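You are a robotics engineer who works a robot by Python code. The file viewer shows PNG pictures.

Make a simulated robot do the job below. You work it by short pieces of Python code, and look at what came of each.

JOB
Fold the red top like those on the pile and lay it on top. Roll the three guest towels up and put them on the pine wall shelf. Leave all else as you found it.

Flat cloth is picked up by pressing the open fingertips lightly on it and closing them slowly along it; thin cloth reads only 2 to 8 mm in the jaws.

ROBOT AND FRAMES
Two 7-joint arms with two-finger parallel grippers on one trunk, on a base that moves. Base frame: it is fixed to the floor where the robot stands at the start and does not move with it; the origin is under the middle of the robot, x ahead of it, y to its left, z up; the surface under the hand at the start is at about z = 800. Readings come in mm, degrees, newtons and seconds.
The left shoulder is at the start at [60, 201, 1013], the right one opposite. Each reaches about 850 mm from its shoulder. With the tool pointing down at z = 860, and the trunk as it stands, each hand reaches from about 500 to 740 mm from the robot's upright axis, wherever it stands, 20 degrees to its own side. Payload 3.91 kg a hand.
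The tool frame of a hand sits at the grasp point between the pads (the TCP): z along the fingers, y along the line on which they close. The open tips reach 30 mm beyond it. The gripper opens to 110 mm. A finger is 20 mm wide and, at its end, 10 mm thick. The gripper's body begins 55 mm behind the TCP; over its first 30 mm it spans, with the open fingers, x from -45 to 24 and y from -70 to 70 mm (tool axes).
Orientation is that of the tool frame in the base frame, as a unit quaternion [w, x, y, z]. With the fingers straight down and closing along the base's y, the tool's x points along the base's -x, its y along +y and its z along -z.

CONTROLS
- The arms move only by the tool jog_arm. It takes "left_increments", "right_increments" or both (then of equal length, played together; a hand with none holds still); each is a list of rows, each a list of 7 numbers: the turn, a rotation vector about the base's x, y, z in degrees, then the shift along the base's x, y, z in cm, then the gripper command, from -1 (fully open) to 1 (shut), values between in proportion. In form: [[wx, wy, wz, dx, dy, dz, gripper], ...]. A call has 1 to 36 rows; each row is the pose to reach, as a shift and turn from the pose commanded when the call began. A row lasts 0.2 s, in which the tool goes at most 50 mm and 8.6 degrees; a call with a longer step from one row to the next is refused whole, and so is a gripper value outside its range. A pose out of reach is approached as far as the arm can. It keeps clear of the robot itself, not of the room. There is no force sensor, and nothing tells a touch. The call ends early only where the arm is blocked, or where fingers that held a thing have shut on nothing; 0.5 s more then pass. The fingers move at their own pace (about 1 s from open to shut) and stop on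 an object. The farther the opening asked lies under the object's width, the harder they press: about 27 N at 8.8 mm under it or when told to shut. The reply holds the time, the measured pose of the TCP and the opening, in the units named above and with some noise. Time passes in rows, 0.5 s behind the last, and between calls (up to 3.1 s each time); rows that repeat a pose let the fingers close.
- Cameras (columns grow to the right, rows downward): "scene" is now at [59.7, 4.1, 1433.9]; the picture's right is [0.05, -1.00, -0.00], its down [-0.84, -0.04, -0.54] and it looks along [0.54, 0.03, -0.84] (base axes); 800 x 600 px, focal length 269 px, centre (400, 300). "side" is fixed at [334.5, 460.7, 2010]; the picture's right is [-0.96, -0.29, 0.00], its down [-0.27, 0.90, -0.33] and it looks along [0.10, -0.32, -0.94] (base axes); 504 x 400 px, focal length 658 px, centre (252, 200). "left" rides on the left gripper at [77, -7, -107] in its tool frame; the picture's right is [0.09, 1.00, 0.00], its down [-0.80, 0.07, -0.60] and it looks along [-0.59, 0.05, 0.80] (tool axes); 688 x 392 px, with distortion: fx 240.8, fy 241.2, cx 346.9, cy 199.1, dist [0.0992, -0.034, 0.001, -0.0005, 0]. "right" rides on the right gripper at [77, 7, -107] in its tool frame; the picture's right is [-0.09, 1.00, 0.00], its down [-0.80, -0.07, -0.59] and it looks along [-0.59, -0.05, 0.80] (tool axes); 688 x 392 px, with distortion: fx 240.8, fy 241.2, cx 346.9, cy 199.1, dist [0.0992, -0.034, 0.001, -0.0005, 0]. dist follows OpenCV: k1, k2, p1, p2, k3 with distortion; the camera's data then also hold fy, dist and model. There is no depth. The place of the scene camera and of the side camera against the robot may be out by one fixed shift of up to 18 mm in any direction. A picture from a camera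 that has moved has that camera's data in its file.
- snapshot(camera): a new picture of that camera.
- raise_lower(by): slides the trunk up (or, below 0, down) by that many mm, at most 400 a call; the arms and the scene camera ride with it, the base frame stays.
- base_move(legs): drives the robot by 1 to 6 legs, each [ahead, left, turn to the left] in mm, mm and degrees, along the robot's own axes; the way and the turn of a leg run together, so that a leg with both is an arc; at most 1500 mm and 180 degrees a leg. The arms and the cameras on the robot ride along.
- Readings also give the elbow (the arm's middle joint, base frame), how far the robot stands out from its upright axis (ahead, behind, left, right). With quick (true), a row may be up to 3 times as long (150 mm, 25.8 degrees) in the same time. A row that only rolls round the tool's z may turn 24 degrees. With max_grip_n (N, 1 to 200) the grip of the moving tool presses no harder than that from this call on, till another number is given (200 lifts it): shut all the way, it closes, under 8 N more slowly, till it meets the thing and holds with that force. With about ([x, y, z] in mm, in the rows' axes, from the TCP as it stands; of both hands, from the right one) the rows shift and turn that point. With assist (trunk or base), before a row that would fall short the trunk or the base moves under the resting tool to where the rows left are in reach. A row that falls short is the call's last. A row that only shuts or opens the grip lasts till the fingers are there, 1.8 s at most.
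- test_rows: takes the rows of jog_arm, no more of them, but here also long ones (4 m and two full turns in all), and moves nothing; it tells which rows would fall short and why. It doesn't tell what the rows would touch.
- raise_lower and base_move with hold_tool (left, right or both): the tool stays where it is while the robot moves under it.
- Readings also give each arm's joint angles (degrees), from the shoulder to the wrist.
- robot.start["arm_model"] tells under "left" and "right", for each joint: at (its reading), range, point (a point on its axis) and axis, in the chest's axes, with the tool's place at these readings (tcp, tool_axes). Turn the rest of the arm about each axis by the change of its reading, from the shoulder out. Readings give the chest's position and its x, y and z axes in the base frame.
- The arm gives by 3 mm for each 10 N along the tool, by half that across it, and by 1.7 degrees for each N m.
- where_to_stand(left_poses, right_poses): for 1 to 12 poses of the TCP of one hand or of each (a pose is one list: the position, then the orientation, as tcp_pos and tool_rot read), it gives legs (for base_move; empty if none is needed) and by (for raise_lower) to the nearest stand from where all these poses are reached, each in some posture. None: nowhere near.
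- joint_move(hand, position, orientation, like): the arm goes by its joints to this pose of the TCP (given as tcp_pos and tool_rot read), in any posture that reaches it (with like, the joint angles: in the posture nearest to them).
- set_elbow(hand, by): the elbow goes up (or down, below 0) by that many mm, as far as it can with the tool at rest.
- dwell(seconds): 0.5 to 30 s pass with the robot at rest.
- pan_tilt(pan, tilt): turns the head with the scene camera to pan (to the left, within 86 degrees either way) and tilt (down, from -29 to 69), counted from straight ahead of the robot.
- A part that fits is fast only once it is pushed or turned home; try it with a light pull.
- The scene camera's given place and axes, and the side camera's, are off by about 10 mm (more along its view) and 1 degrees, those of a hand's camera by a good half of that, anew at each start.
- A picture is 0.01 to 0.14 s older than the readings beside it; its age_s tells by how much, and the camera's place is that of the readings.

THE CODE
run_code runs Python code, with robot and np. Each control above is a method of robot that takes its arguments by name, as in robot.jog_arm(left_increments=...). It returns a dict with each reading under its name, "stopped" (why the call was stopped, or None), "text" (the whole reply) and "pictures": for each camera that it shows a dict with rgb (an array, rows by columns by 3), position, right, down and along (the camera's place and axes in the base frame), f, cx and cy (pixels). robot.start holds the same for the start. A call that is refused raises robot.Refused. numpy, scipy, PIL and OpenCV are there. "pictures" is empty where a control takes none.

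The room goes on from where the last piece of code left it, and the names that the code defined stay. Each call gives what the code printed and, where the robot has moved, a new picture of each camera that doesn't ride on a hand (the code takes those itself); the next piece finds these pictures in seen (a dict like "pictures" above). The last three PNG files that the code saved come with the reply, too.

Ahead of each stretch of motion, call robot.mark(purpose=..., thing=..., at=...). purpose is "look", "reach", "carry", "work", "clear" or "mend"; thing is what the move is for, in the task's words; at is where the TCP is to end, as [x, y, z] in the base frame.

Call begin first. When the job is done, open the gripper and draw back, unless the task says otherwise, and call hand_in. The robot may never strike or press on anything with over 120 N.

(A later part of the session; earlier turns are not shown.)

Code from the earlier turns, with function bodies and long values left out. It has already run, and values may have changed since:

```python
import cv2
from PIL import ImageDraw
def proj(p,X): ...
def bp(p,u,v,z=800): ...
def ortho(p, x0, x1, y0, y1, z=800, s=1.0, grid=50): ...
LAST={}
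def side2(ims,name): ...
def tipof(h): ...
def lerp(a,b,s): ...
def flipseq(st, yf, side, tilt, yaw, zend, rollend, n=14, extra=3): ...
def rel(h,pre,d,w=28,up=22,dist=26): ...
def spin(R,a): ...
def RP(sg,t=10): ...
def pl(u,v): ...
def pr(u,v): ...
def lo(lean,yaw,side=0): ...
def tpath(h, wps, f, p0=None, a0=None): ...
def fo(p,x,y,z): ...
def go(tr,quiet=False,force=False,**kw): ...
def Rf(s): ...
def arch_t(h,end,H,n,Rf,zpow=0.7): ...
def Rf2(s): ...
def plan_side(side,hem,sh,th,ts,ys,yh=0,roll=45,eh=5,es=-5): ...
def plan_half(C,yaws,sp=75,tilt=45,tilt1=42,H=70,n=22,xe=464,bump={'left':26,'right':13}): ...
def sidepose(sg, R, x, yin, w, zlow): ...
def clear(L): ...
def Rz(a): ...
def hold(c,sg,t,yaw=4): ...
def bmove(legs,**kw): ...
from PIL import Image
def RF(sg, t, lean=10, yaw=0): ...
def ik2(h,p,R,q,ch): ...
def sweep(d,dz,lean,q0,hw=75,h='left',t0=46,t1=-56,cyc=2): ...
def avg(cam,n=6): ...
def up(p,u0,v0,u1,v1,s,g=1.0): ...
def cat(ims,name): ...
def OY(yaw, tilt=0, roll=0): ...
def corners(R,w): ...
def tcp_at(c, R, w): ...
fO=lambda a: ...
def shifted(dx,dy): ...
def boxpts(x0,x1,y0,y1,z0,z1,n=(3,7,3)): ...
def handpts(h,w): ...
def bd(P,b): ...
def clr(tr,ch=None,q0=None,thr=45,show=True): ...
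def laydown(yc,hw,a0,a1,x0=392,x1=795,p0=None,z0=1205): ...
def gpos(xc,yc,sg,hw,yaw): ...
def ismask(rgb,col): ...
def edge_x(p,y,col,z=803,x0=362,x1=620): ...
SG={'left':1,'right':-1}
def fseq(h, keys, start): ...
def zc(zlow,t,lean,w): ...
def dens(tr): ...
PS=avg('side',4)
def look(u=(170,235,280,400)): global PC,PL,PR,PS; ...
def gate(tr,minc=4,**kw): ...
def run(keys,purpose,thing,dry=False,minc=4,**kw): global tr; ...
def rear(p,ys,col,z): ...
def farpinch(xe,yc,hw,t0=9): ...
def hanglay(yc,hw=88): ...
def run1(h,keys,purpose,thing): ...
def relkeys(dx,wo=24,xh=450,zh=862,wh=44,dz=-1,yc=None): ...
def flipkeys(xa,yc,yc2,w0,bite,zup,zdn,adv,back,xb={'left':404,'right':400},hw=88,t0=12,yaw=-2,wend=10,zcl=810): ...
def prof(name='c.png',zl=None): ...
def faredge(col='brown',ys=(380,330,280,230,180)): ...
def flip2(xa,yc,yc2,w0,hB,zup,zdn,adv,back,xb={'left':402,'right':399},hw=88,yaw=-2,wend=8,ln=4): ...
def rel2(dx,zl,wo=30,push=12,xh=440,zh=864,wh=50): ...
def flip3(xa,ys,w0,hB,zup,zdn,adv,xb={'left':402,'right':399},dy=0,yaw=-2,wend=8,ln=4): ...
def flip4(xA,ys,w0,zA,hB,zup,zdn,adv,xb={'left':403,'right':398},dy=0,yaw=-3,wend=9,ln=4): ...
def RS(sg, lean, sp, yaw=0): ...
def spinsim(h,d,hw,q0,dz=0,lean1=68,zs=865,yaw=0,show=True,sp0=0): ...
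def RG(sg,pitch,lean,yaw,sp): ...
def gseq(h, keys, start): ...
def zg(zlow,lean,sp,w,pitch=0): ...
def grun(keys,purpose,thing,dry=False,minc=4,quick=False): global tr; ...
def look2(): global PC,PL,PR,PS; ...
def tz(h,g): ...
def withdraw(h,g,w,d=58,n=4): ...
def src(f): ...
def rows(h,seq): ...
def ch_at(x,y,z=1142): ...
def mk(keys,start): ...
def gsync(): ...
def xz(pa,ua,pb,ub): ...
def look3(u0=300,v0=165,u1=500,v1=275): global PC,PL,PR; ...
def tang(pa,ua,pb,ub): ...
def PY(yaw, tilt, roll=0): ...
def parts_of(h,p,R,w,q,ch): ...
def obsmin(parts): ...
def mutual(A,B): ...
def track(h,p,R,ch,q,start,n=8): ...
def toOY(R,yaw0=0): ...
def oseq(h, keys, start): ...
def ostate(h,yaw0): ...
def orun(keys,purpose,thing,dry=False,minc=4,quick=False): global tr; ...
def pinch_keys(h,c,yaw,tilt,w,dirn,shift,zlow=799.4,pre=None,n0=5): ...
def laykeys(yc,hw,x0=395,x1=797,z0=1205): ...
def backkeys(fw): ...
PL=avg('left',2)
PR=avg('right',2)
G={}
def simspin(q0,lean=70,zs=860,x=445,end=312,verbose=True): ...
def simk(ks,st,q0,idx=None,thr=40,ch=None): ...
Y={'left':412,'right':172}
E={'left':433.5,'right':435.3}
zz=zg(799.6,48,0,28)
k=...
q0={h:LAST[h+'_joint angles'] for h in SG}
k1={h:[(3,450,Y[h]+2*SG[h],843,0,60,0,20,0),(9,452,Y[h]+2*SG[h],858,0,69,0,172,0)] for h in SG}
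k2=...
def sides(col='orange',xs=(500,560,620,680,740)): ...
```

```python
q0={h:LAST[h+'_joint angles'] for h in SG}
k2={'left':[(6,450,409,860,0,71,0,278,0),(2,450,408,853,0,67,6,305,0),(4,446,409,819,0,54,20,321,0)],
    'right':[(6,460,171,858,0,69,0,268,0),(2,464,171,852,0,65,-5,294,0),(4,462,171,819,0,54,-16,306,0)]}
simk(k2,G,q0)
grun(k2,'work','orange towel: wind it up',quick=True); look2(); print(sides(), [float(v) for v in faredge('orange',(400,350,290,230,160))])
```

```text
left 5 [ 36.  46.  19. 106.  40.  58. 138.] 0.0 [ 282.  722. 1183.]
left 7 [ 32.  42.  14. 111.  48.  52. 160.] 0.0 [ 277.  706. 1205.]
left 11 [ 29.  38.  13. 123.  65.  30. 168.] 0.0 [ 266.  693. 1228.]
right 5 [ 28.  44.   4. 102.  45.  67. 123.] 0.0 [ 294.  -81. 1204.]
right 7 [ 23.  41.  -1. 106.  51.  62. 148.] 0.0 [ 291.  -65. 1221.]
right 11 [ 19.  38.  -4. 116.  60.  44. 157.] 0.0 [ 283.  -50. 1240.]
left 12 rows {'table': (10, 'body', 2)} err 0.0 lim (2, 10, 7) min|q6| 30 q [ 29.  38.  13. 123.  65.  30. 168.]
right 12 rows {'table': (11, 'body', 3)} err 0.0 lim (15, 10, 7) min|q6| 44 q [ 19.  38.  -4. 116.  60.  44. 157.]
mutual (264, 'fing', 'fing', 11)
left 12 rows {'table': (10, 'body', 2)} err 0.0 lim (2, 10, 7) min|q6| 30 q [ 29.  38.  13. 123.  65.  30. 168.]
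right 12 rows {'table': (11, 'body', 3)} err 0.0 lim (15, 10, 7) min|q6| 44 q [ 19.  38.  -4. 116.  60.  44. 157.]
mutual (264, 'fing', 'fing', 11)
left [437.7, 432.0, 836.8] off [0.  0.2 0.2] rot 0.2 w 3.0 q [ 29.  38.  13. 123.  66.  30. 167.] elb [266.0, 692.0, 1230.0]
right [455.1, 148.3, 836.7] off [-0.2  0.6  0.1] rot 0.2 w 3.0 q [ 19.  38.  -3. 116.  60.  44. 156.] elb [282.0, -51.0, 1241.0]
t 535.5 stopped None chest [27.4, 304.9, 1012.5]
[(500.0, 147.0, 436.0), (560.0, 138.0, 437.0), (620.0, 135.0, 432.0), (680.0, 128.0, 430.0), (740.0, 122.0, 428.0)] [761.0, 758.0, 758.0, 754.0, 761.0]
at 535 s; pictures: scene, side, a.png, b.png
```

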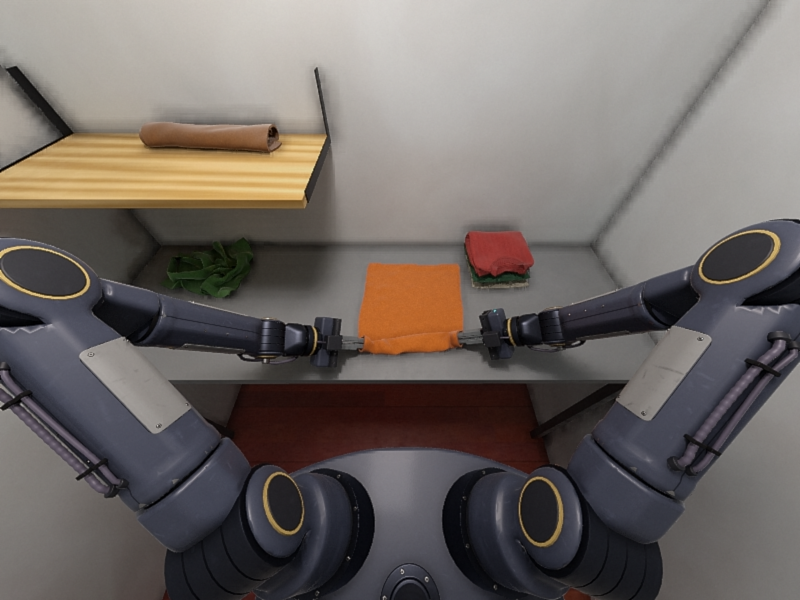

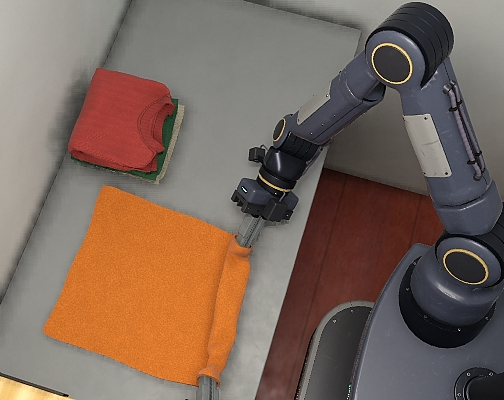

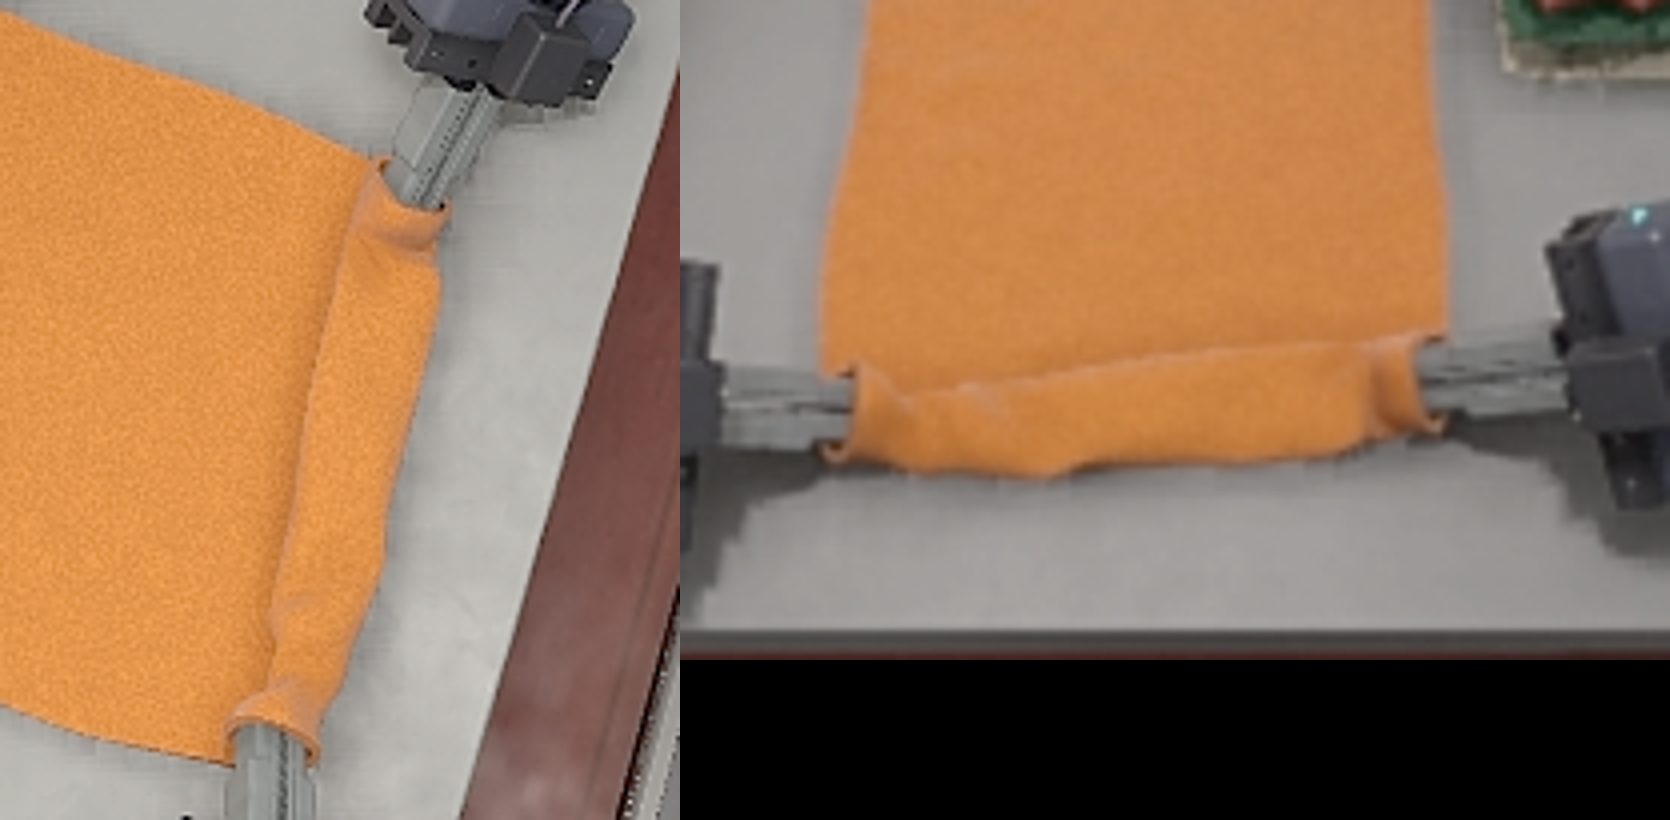

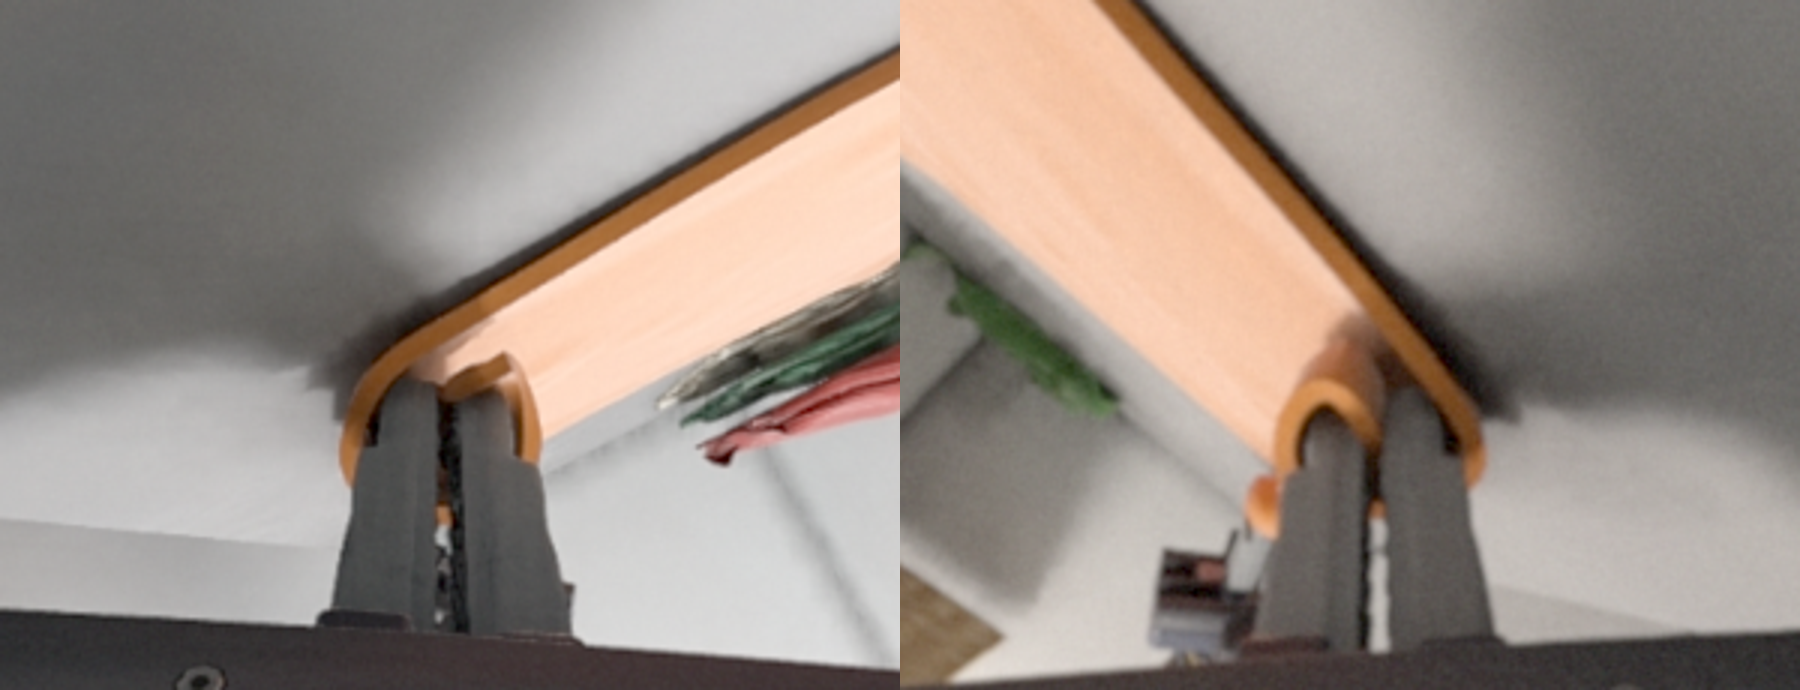

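```python
def outkeys(w,out=48,rise=10,wend=60):
    k={}
    for h,sg in SG.items():
        x,y,z,pt,ln,yw,sp,_=G[h]
        k[h]=[(2,x,y,z+2,pt,ln,yw,sp,w),(4,x-4,y+sg*out,z+rise+2,pt,ln,yw*.9,sp-3,w)]
    return k
def unspin(yo,x,w,z=842):
    return {h:[(4,x[h],yo[h]+4*SG[h],z,0,55,8*SG[h],240,w*.5),(11,x[h],yo[h],z+2,0,53,0,22,w),(2,x[h],yo[h]-4*SG[h],z-4,0,49,0,0,w)] for h in SG}
ko=outkeys(13); ku=unspin({'left':458,'right':124},{'left':444,'right':458},56)
simk({h:ko[h]+ku[h] for h in SG},G,{h:LAST[h+'_joint angles'] for h in SG})
grun(ko,'clear','orange towel',quick=True); look2()
```

```text
left 1 [ 28.  38.  13. 123.  66.  30. 168.] 0.0 [ 267.  690. 1231.]
left 5 [ 30.  34.   7. 119.  54.  40. 172.] 0.0 [ 247.  692. 1244.]
left 9 [ 40.  37.  21. 112.  32.  46. 109.] 0.0 [ 238.  723. 1222.]
left 20 [ 68.  64.  71. 107. -33.  54. -57.] 0.0 [ 197.  823. 1056.]
left 22 [ 67.  66.  74. 108. -41.  55. -71.] 0.0 [ 203.  822. 1047.]
right 1 [ 19.  38.  -3. 116.  60.  44. 157.] 0.0 [ 282.  -50. 1241.]
right 5 [ 22.  35.  -7. 112.  52.  52. 157.] 0.0 [ 268.  -59. 1247.]
right 9 [ 30.  36.   4. 107.  40.  55. 102.] 0.0 [ 258.  -84. 1236.]
right 20 [ 63.  52.  56. 102. -12.  54. -76.] 0.0 [ 210. -190. 1126.]
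right 22 [ 63.  53.  60. 104. -20.  52. -90.] 0.0 [ 211. -192. 1119.]
left 23 rows {'table': (13, 'cam', 0)} err 0.0 lim (0, 4, 7) min|q6| 30 q [ 67.  66.  74. 108. -41.  55. -71.]
right 23 rows {'table': (13, 'body', 0)} err 0.0 lim (14, 3, 7) min|q6| 44 q [ 63.  53.  60. 104. -20.  52. -90.]
mutual (262, 'fing', 'fing', 1)
left 6 rows {'table': (13, 'cam', 0)} err 0.0 lim (0, 5, 7) min|q6| 30 q [ 30.  34.   7. 119.  54.  40. 172.]
right 6 rows {'table': (13, 'body', 0)} err 0.0 lim (15, 5, 7) min|q6| 44 q [ 22.  35.  -7. 112.  52.  52. 157.]
mutual (262, 'fing', 'fing', 1)
left [434.7, 480.2, 848.4] off [ 0.2  0.1 -0.2] rot 0.3 w 12.9 q [ 30.  33.   6. 120.  54.  41. 172.] elb [246.0, 691.0, 1246.0]
right [451.8, 100.3, 848.6] off [-0.2  0.8 -0. ] rot 0.2 w 12.9 q [ 22.  35.  -7. 112.  52.  52. 157.] elb [267.0, -59.0, 1248.0]
t 537.7 stopped None chest [27.3, 304.9, 1012.5]
at 538 s; pictures: scene, side, a.png, b.png
```

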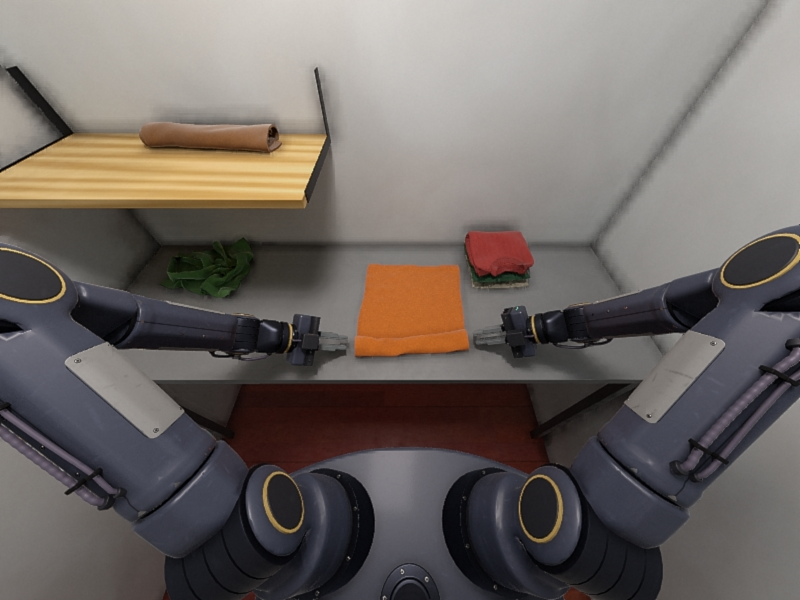

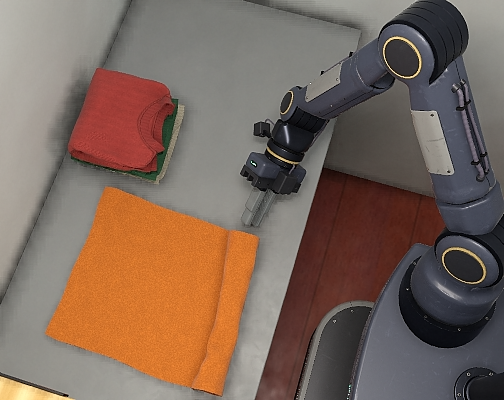

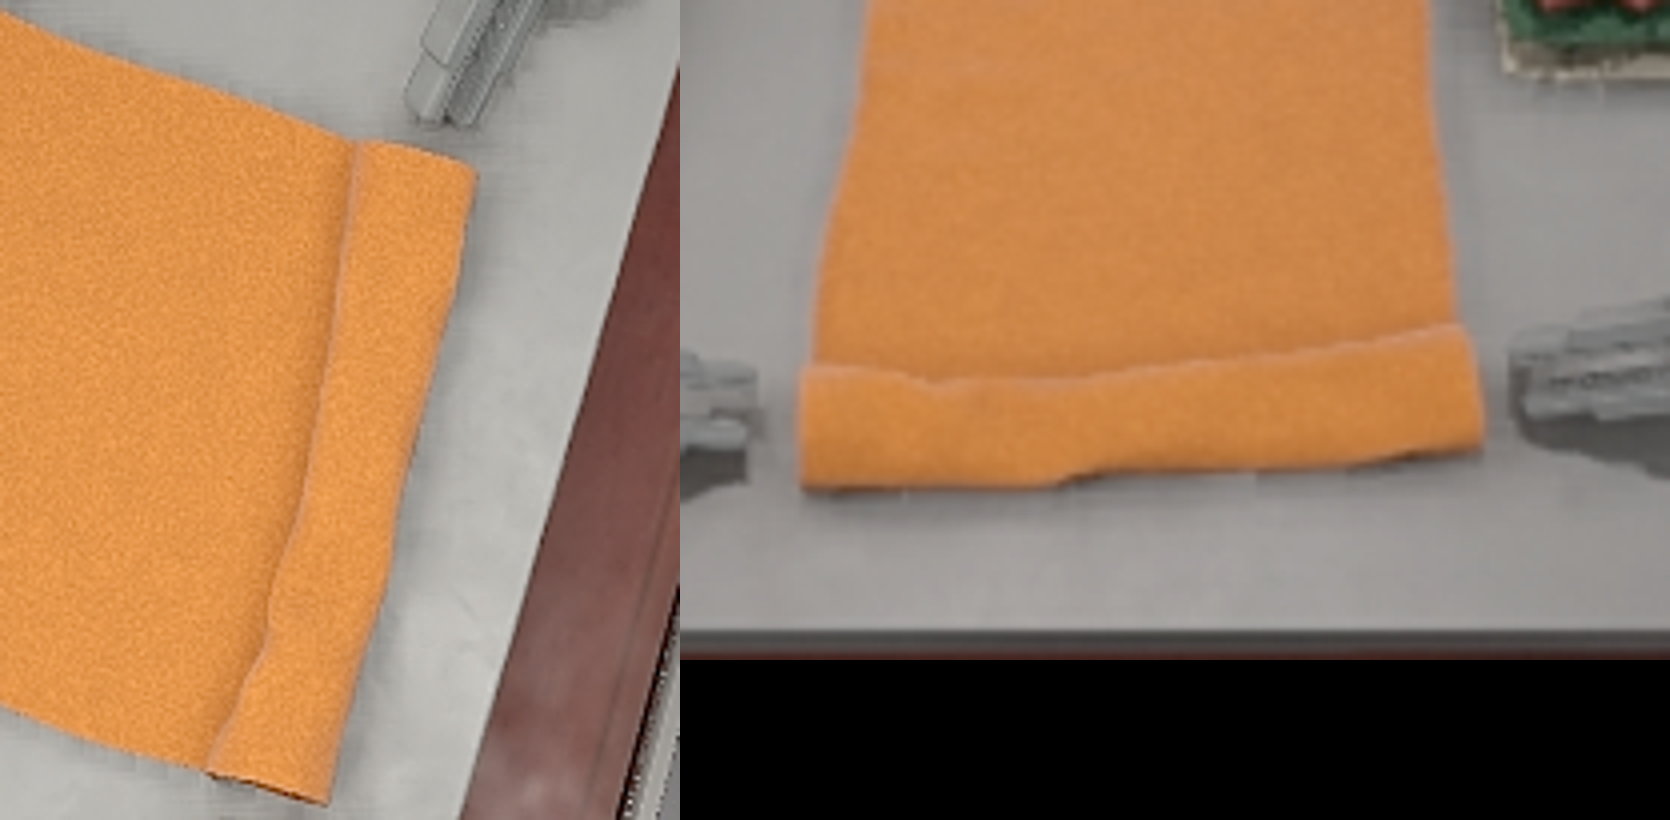

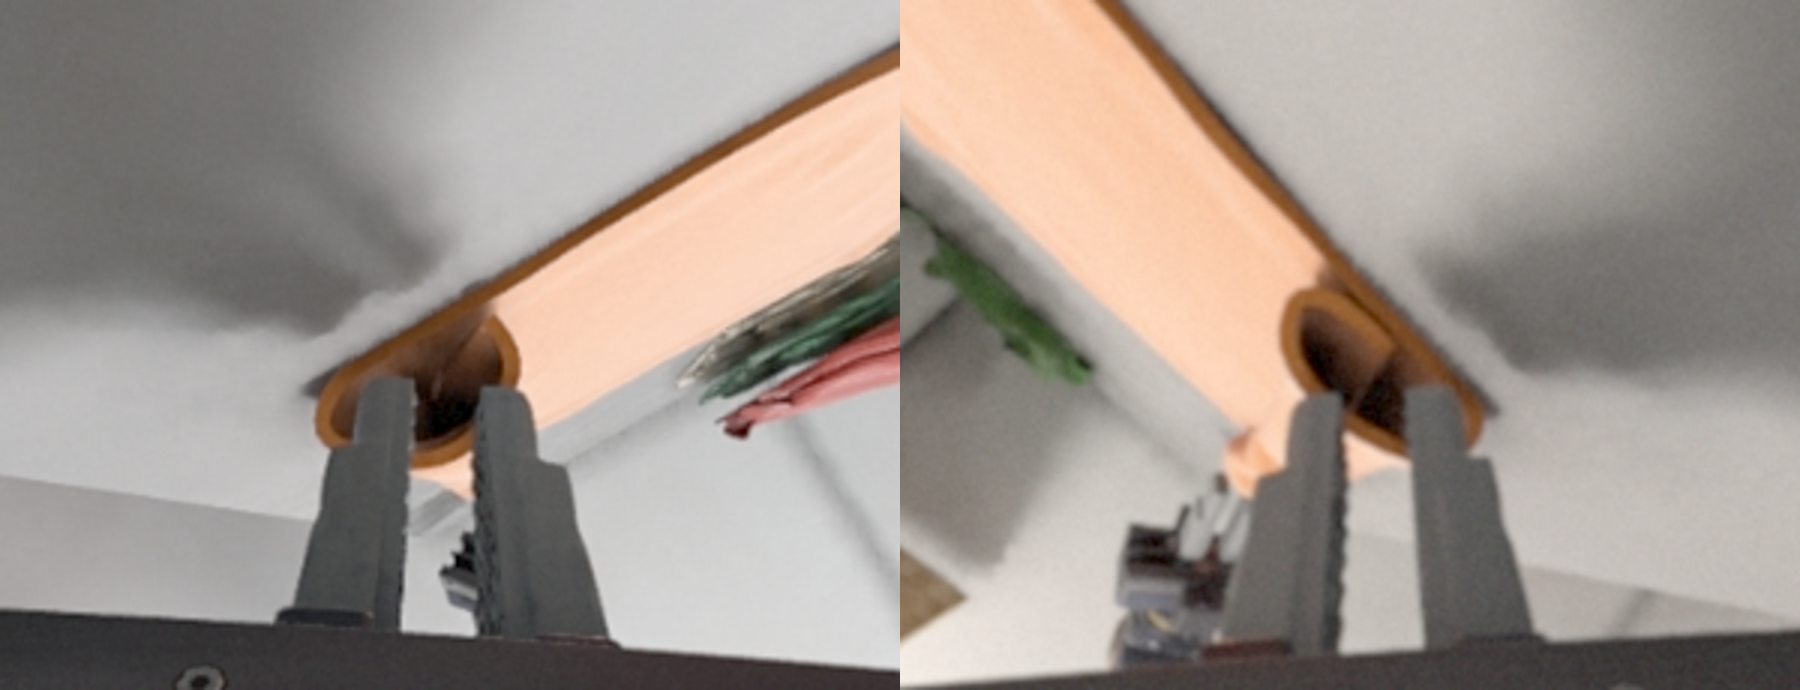

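```python
def endview(p,y,x0,x1,z0=790,z1=870,s=8,gam=.6):
    xs=x0+(np.arange(int((x1-x0)*s))+.5)/s; zs=z1-(np.arange(int((z1-z0)*s))+.5)/s
    Xg,Zg=np.meshgrid(xs,zs); P=np.stack([Xg,np.full_like(Xg,y),Zg],-1); uv=proj(p,P).astype(np.float32)
    im=cv2.remap(p['rgb'],uv[...,0],uv[...,1],cv2.INTER_CUBIC); im=(255*(im/255.)**gam).astype(np.uint8)
    I=Image.fromarray(im); d=ImageDraw.Draw(I,'RGBA')
    for x in range(int(np.ceil(x0/10))*10,int(x1),10): d.line([((x-x0)*s,0),((x-x0)*s,I.height)],fill=(0,0,255,50)); d.text(((x-x0)*s+2,2),str(x),fill=(0,0,200,255))
    for z in range(z0,z1,10): d.line([(0,(z1-z)*s),(I.width,(z1-z)*s)],fill=(0,0,255,50)); d.text((2,(z1-z)*s-11),str(z),fill=(0,0,200,255))
    return I
# the running cloth's side edge next to the loop gives the plane of each end
print(bp(PL,200+520/3,30+275/3,800.5),bp(PL,200+400/3,30+338/3,800.5),bp(PR,190+(1335-900)/3,30+262/3,800.5),bp(PR,190+(1440-900)/3,30+362/3,800.5))
side2([ortho(PS,400,520,110,470,z=818,s=4,grid=20)],'a.png')
side2([endview(PL,436,400,510),endview(PR,144,410,520)],'b.png')
```

```text
[479.69130085 417.17767216 800.5       ] [443.29999984 422.30383892 800.5       ] [486.20901068 152.34675438 800.5       ] [450.47931144 148.15518971 800.5       ]
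at 538 s; pictures: a.png, b.png
```

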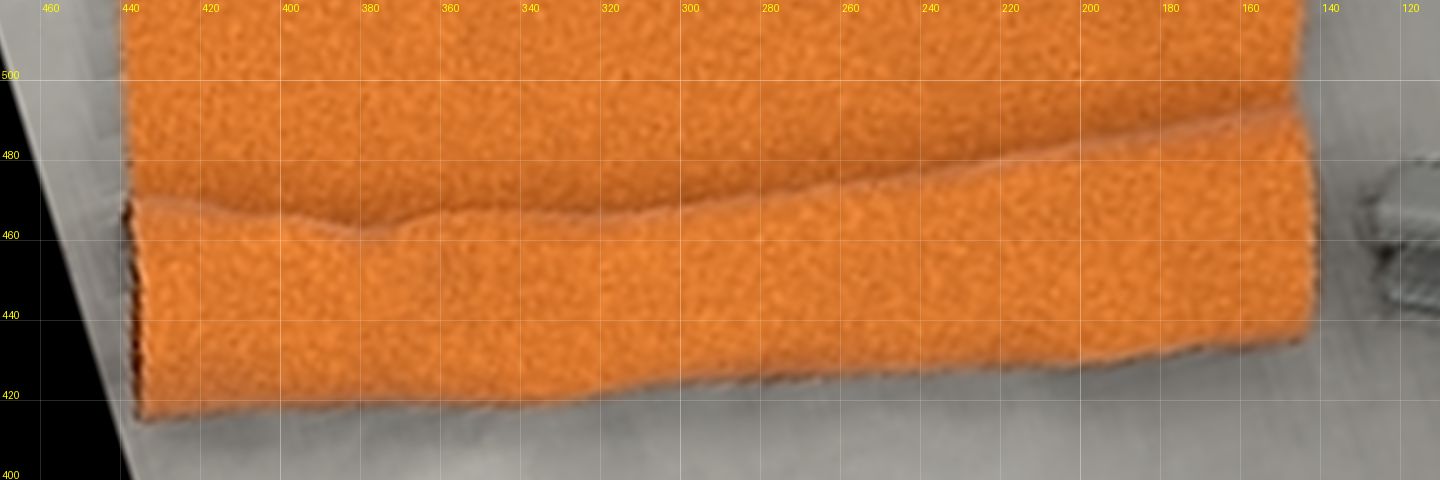

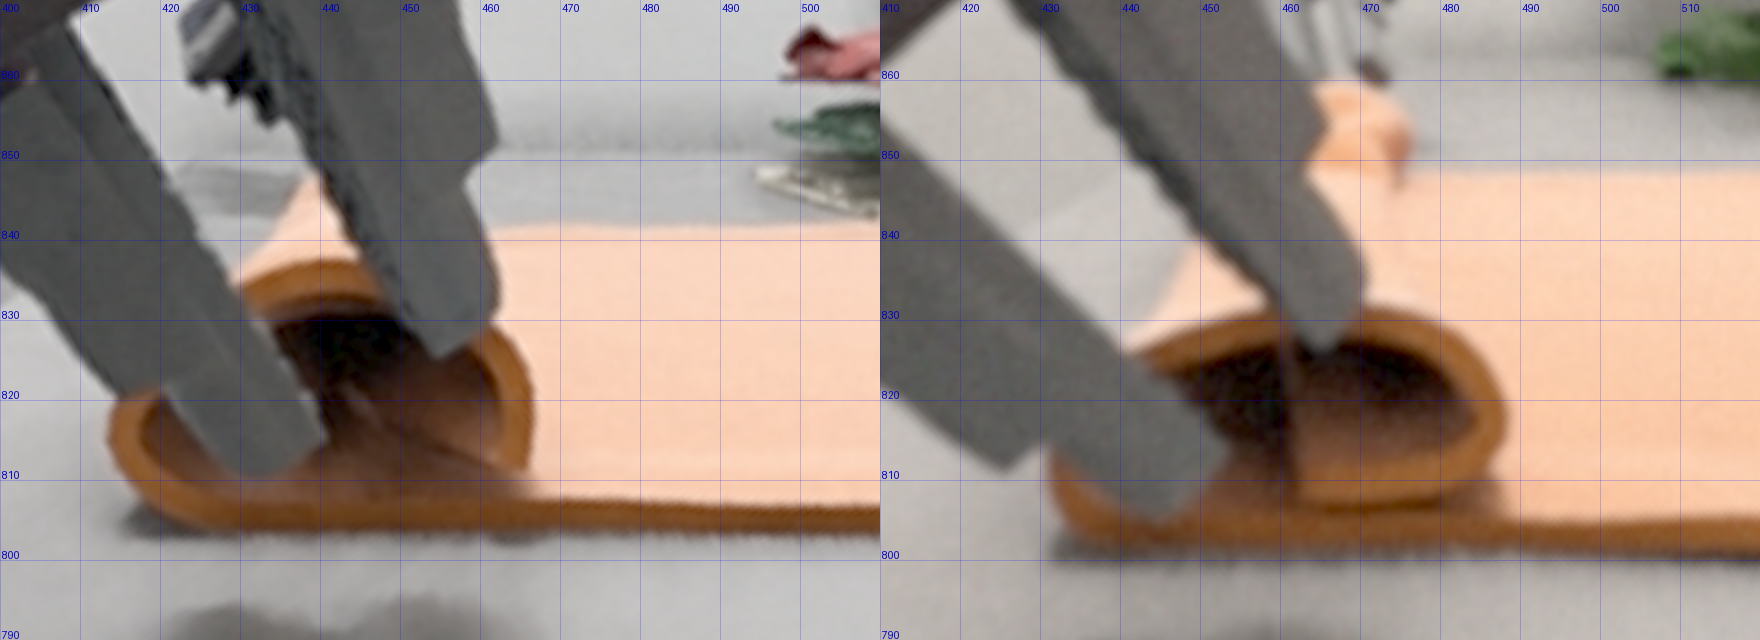

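```python
def nearkey(h,n,p,lean,yaw,sp,w):
    # key that puts the centre of the near finger's tip at p
    R=RG(SG[h],0,lean,yaw,sp); R0=RG(SG[h],0,lean,0,0); s=np.sign(R0.apply([0,1,0])[0])
    c=np.array(p,float)+s*R.apply([0,1,0])*(w/2+5)
    return (n,*c,0,lean,yaw,sp,w)
yo={'left':458,'right':124}; xi={'left':446,'right':466}
ku={h:[(4,G[h][0]+4,yo[h]+4*SG[h],842,0,55,8*SG[h],240,16),(13,xi[h],yo[h]+2*SG[h],844,0,53,0,-20,20),nearkey(h,4,[xi[h],yo[h]-6*SG[h],823],54,0,-65,20)] for h in SG}
ki={'left':[nearkey('left',2,[447,436,817],54,0,-65,20),nearkey('left',3,[448,414,814],54,0,-60,20),(3,457,411,822,0,54,0,-35,0)],
    'right':[nearkey('right',2,[467,144,818],54,0,-65,20),nearkey('right',3,[468,166,817.5],54,0,-60,20),(3,479,169,823,0,54,0,-30,0)]}
simk({h:ku[h]+ki[h] for h in SG},G,{h:LAST[h+'_joint angles'] for h in SG})
print(np.round(ku['left'][-1],1),np.round(ki['left'][1],1))
```

```text
left 3 [ 40.  37.  20. 111.  32.  46. 109.] 0.0 [ 240.  721. 1223.]
left 16 [ 70.  72.  79. 107. -43.  60. -91.] 0.0 [ 192.  827. 1009.]
left 20 [  70.   82.   84.  106.  -53.   64. -129.] 0.0 [201. 818. 951.]
left 22 [  68.   82.   83.  107.  -55.   62. -127.] 0.0 [211. 813. 948.]
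left 25 [  65.   82.   80.  108.  -56.   58. -120.] 0.0 [226. 808. 952.]
left 28 [ 64.  78.  76. 107. -51.  55. -99.] 0.0 [227. 811. 976.]
right 3 [ 30.  36.   4. 106.  40.  55. 102.] 0.0 [ 260.  -83. 1235.]
right 16 [  66.   59.   65.  100.  -24.   57. -109.] 0.0 [ 204. -205. 1082.]
right 20 [  67.   70.   73.  100.  -36.   60. -144.] 0.0 [ 209. -211. 1022.]
right 22 [  66.   70.   72.  101.  -37.   57. -142.] 0.0 [ 217. -208. 1020.]
right 25 [  63.   70.   70.  102.  -37.   54. -136.] 0.0 [ 231. -201. 1026.]
right 28 [  61.   65.   64.  101.  -28.   51. -114.] 0.0 [ 238. -196. 1054.]
left 29 rows {'table': (13, 'cam', 28)} err 0.0 lim (16, 0, 7) min|q6| 42 q [ 64.  78.  76. 107. -51.  55. -99.]
right 29 rows {'table': (12, 'cam', 28)} err 0.0 lim (28, 0, 7) min|q6| 51 q [  61.   65.   64.  101.  -28.   51. -114.]
mutual (247, 'fing', 'fing', 25)
[  4.  452.3 444.  834.    0.   54.    0.  -65.   20. ] [  3.  455.5 406.4 824.5   0.   54.    0.  -60.   20. ]
at 538 s; pictures: none, as the robot has not moved
```

```python
grun(ku,'reach','orange towel: both ends of the core',quick=True); look2()
side2([endview(PL,437,400,510),endview(PR,143,410,520)],'a.png')
```

```text
left 21 rows {'table': (23, 'body', 3)} err 0.0 lim (16, 0, 7) min|q6| 42 q [  70.   82.   84.  106.  -53.   64. -129.]
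right 21 rows {'table': (23, 'body', 3)} err 0.0 lim (28, 0, 7) min|q6| 52 q [  67.   70.   73.  100.  -36.   60. -144.]
mutual (273, 'upper', 'upper', 20)
left [452.4, 468.3, 851.3] off [ 0.1  0.  -0.3] rot 0.3 w 19.0 q [  70.   82.   84.  106.  -54.   64. -128.] elb [200.0, 818.0, 950.0]
right [472.1, 114.8, 851.5] off [-0.2  1.1 -0.1] rot 0.2 w 19.0 q [  68.   69.   73.  100.  -35.   59. -144.] elb [208.0, -211.0, 1027.0]
t 542.9 stopped None chest [27.3, 304.8, 1011.7]
at 543 s; pictures: scene, side, b.png, a.png
```

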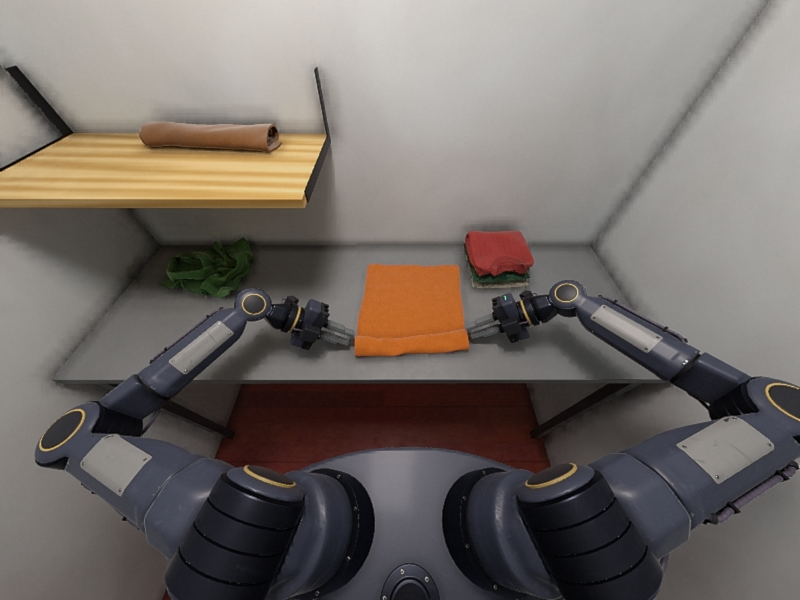

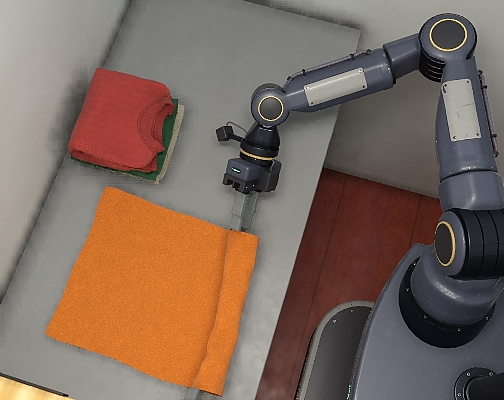

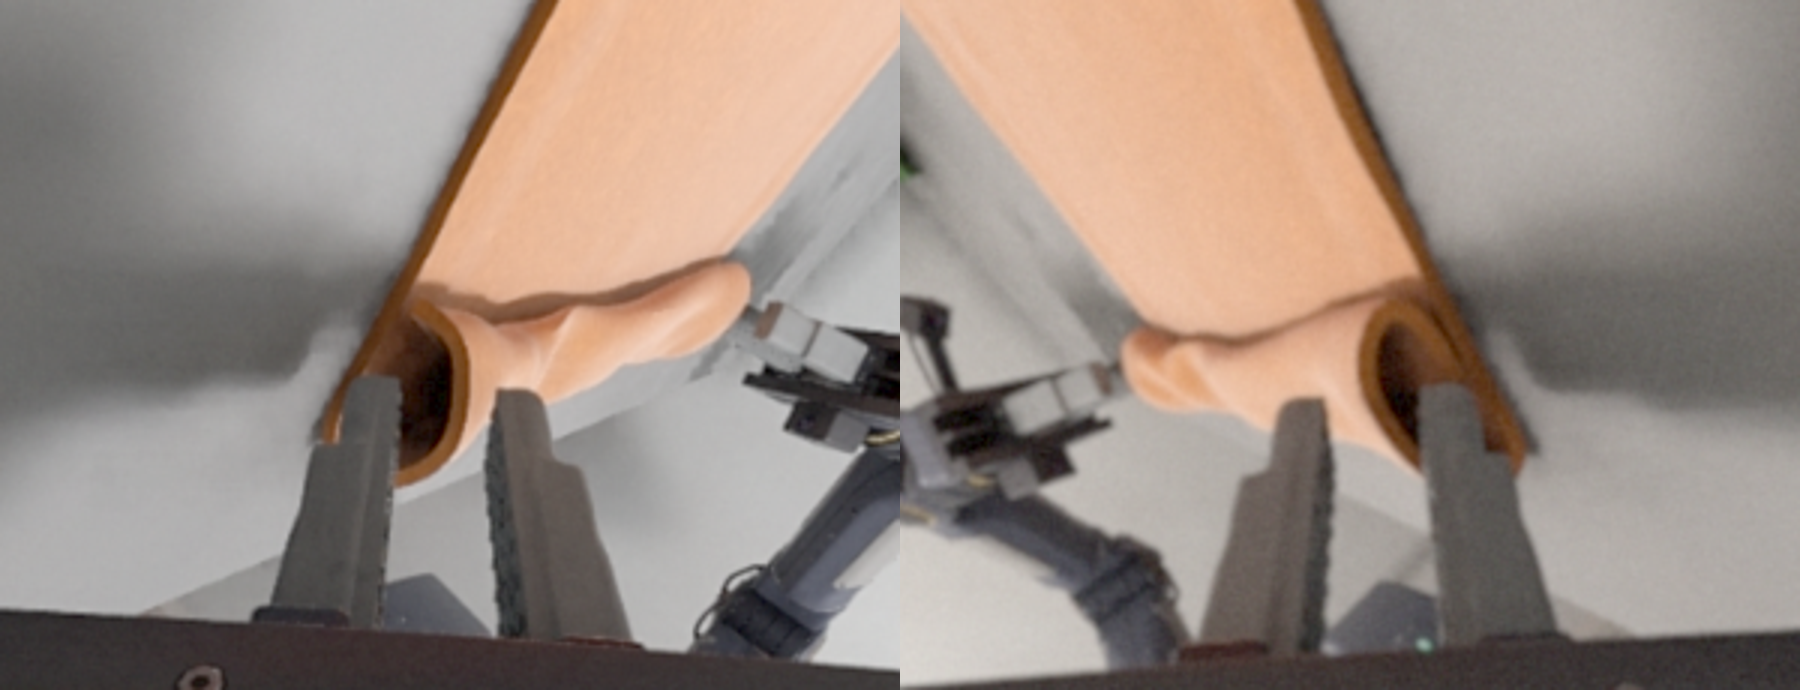

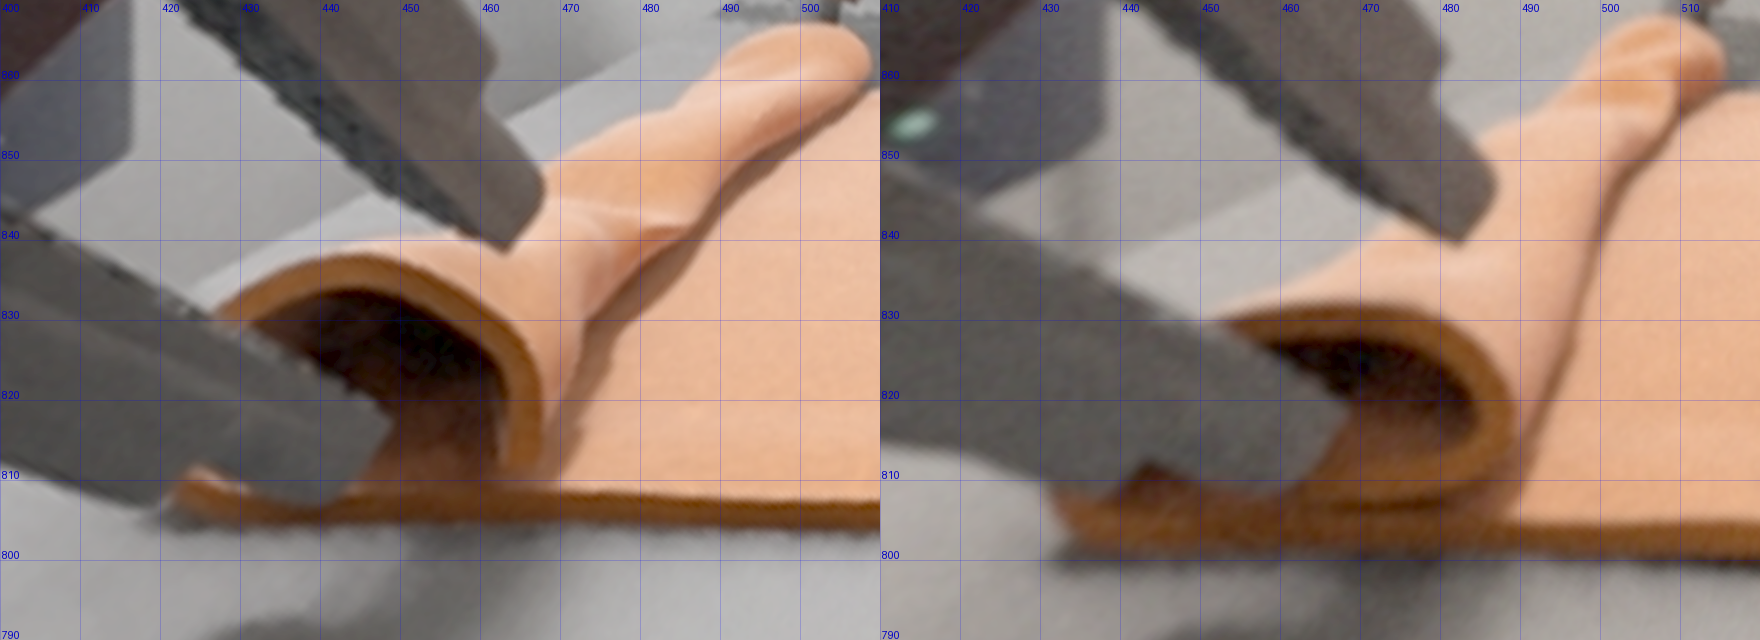

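```python
ki={'left':[nearkey('left',2,[446,434,818],54,0,-65,20),nearkey('left',3,[446,411,814],54,0,-60,20),(3,455,407,821,0,54,0,-38,12),(2,455,407,821,0,54,0,-38,0)],
    'right':[nearkey('right',2,[467,144,818],54,0,-65,20),nearkey('right',3,[468,167,817.5],54,0,-60,20),(3,478,172,823,0,54,0,-32,12),(2,478,172,823,0,54,0,-32,0)]}
grun(ki,'reach','orange towel: both ends of the core',quick=True); look2()
```

```text
left 10 rows {'table': (14, 'cam', 9)} err 0.0 lim (35, 1, 2) min|q6| 55 q [  64.   79.   77.  108.  -52.   55. -101.]
right 10 rows {'table': (13, 'cam', 9)} err 0.0 lim (28, 0, 7) min|q6| 50 q [  60.   65.   63.  101.  -28.   50. -116.]
mutual (243, 'fing', 'fing', 4)
left [454.5, 431.8, 838.5] off [-0.5  0.5 -0.1] rot 0.2 w 3.0 q [  65.   79.   77.  108.  -52.   55. -101.] elb [225.0, 811.0, 971.0]
right [478.2, 148.6, 840.4] off [ 0.2  0.9 -0.2] rot 0.2 w 2.7 q [  60.   65.   63.  101.  -28.   50. -116.] elb [239.0, -195.0, 1058.0]
t 545.5 stopped None chest [27.4, 304.8, 1012.5]
at 546 s; pictures: scene, side, a.png, b.png
```

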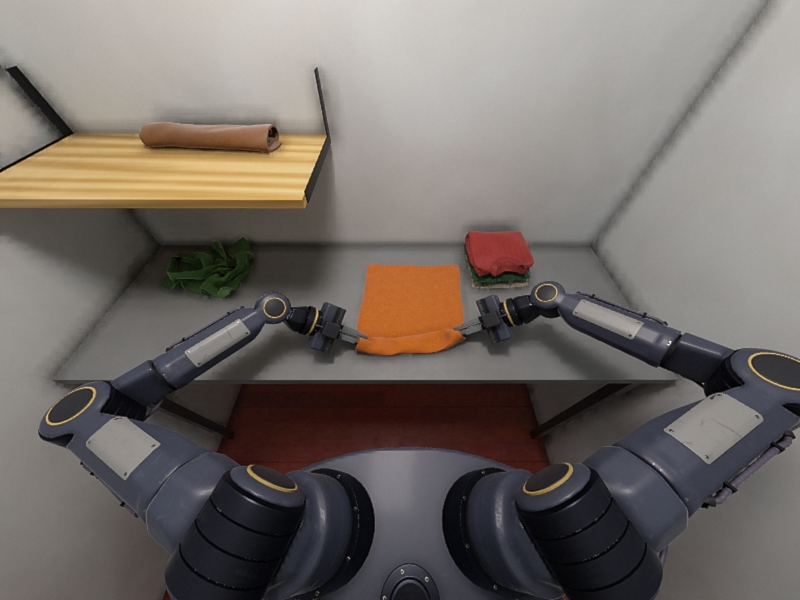

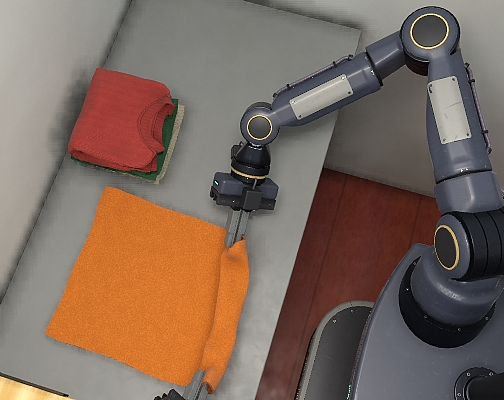

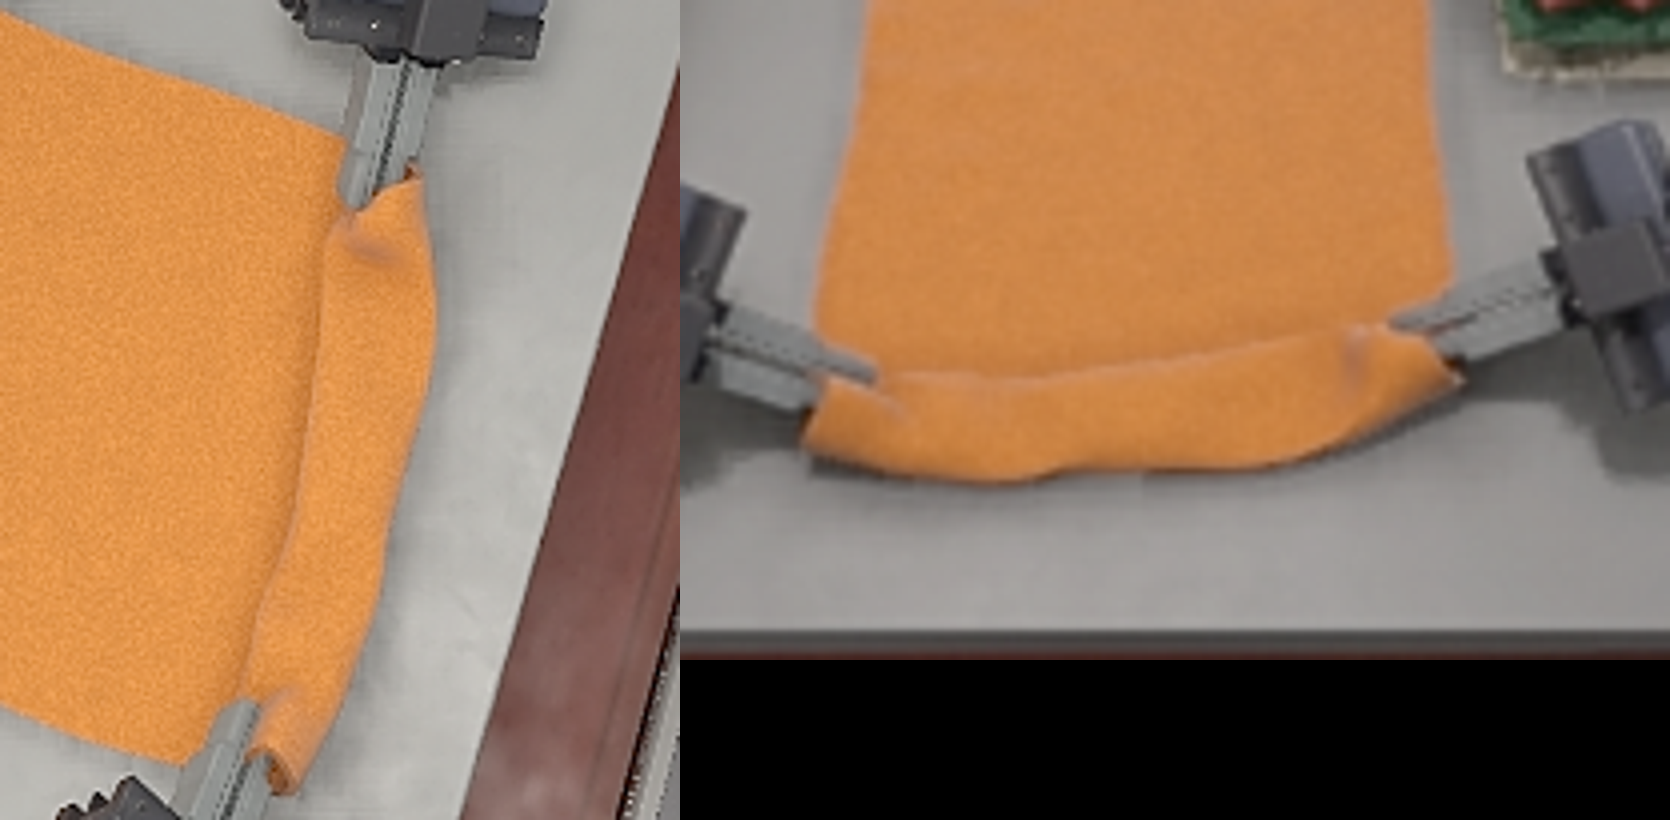

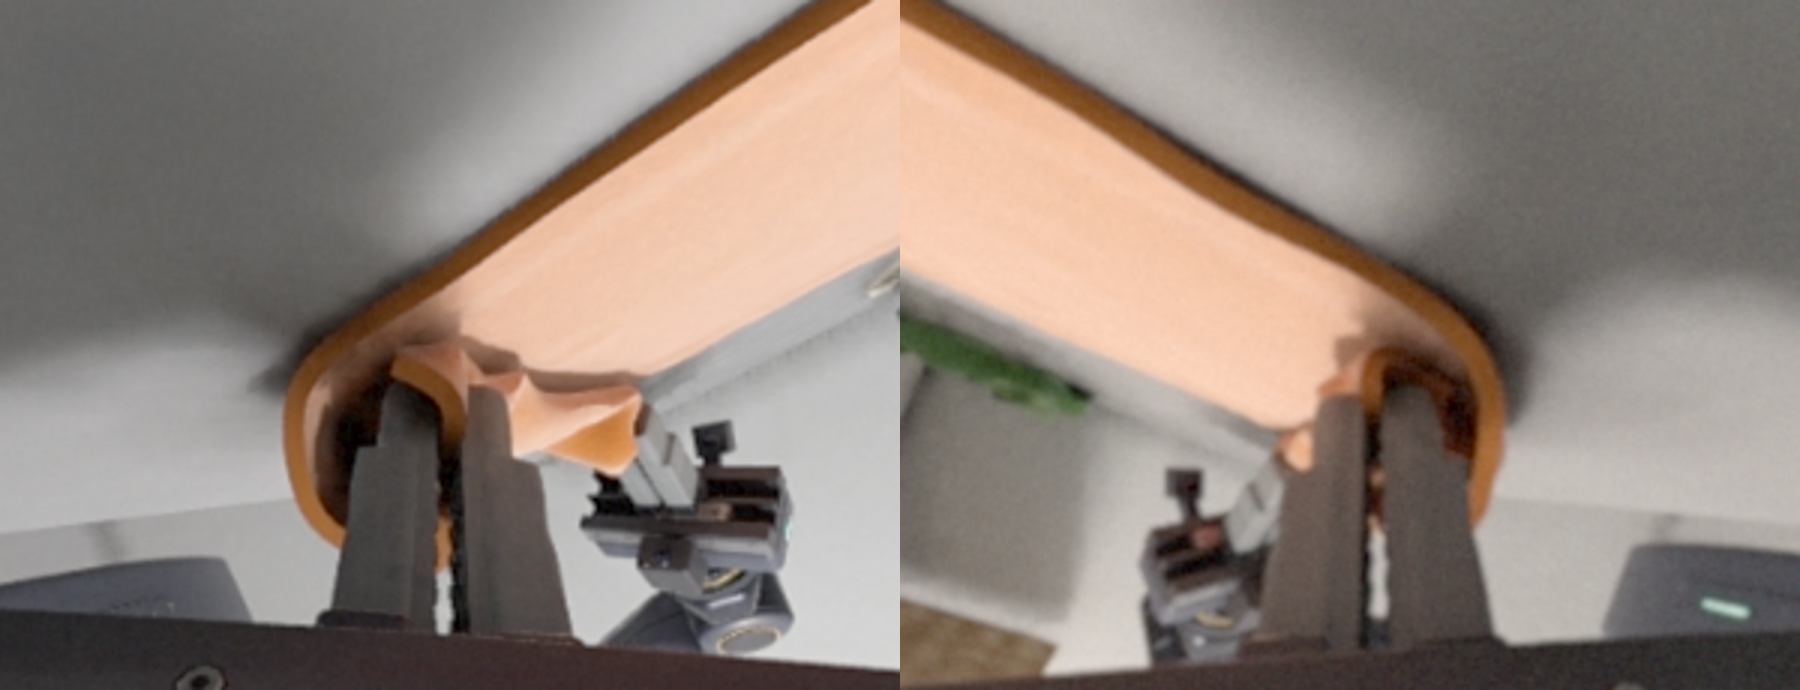

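```python
k1={'left':[(3,452,409,845,0,62,0,-15,0),(10,452,410,856,0,68,0,160,0)],
    'right':[(3,472,170,845,0,62,0,-15,0),(10,466,169,856,0,68,0,155,0)]}
grun(k1,'work','orange towel: wind it up',quick=True); look2(); print(sides(), [float(v) for v in faredge('orange',(400,350,290,230,160))])
```

```text
Traceback (most recent call last):
  File "code198", line 3, in <module>
    grun(k1,'work','orange towel: wind it up',quick=True); look2(); print(sides(), [float(v) for v in faredge('orange',(400,350,290,230,160))])
    ~~~~^^^^^^^^^^^^^^^^^^^^^^^^^^^^^^^^^^^^^^^^^^^^^^^^^
  File "code141", line 19, in grun
    elif max(s[1] for s in st)>24 or max(s[0] for s in st)>60: raise RuntimeError(f'too quick {st}')
                                                               ^^^^^^^^^^^^^^^^^^^^^^^^^^^^^^^^^^^^^
RuntimeError: too quick [array([ 8.9, 24.3]), array([ 8.3, 24.9])]
at 546 s; pictures: none, as the robot has not moved
```

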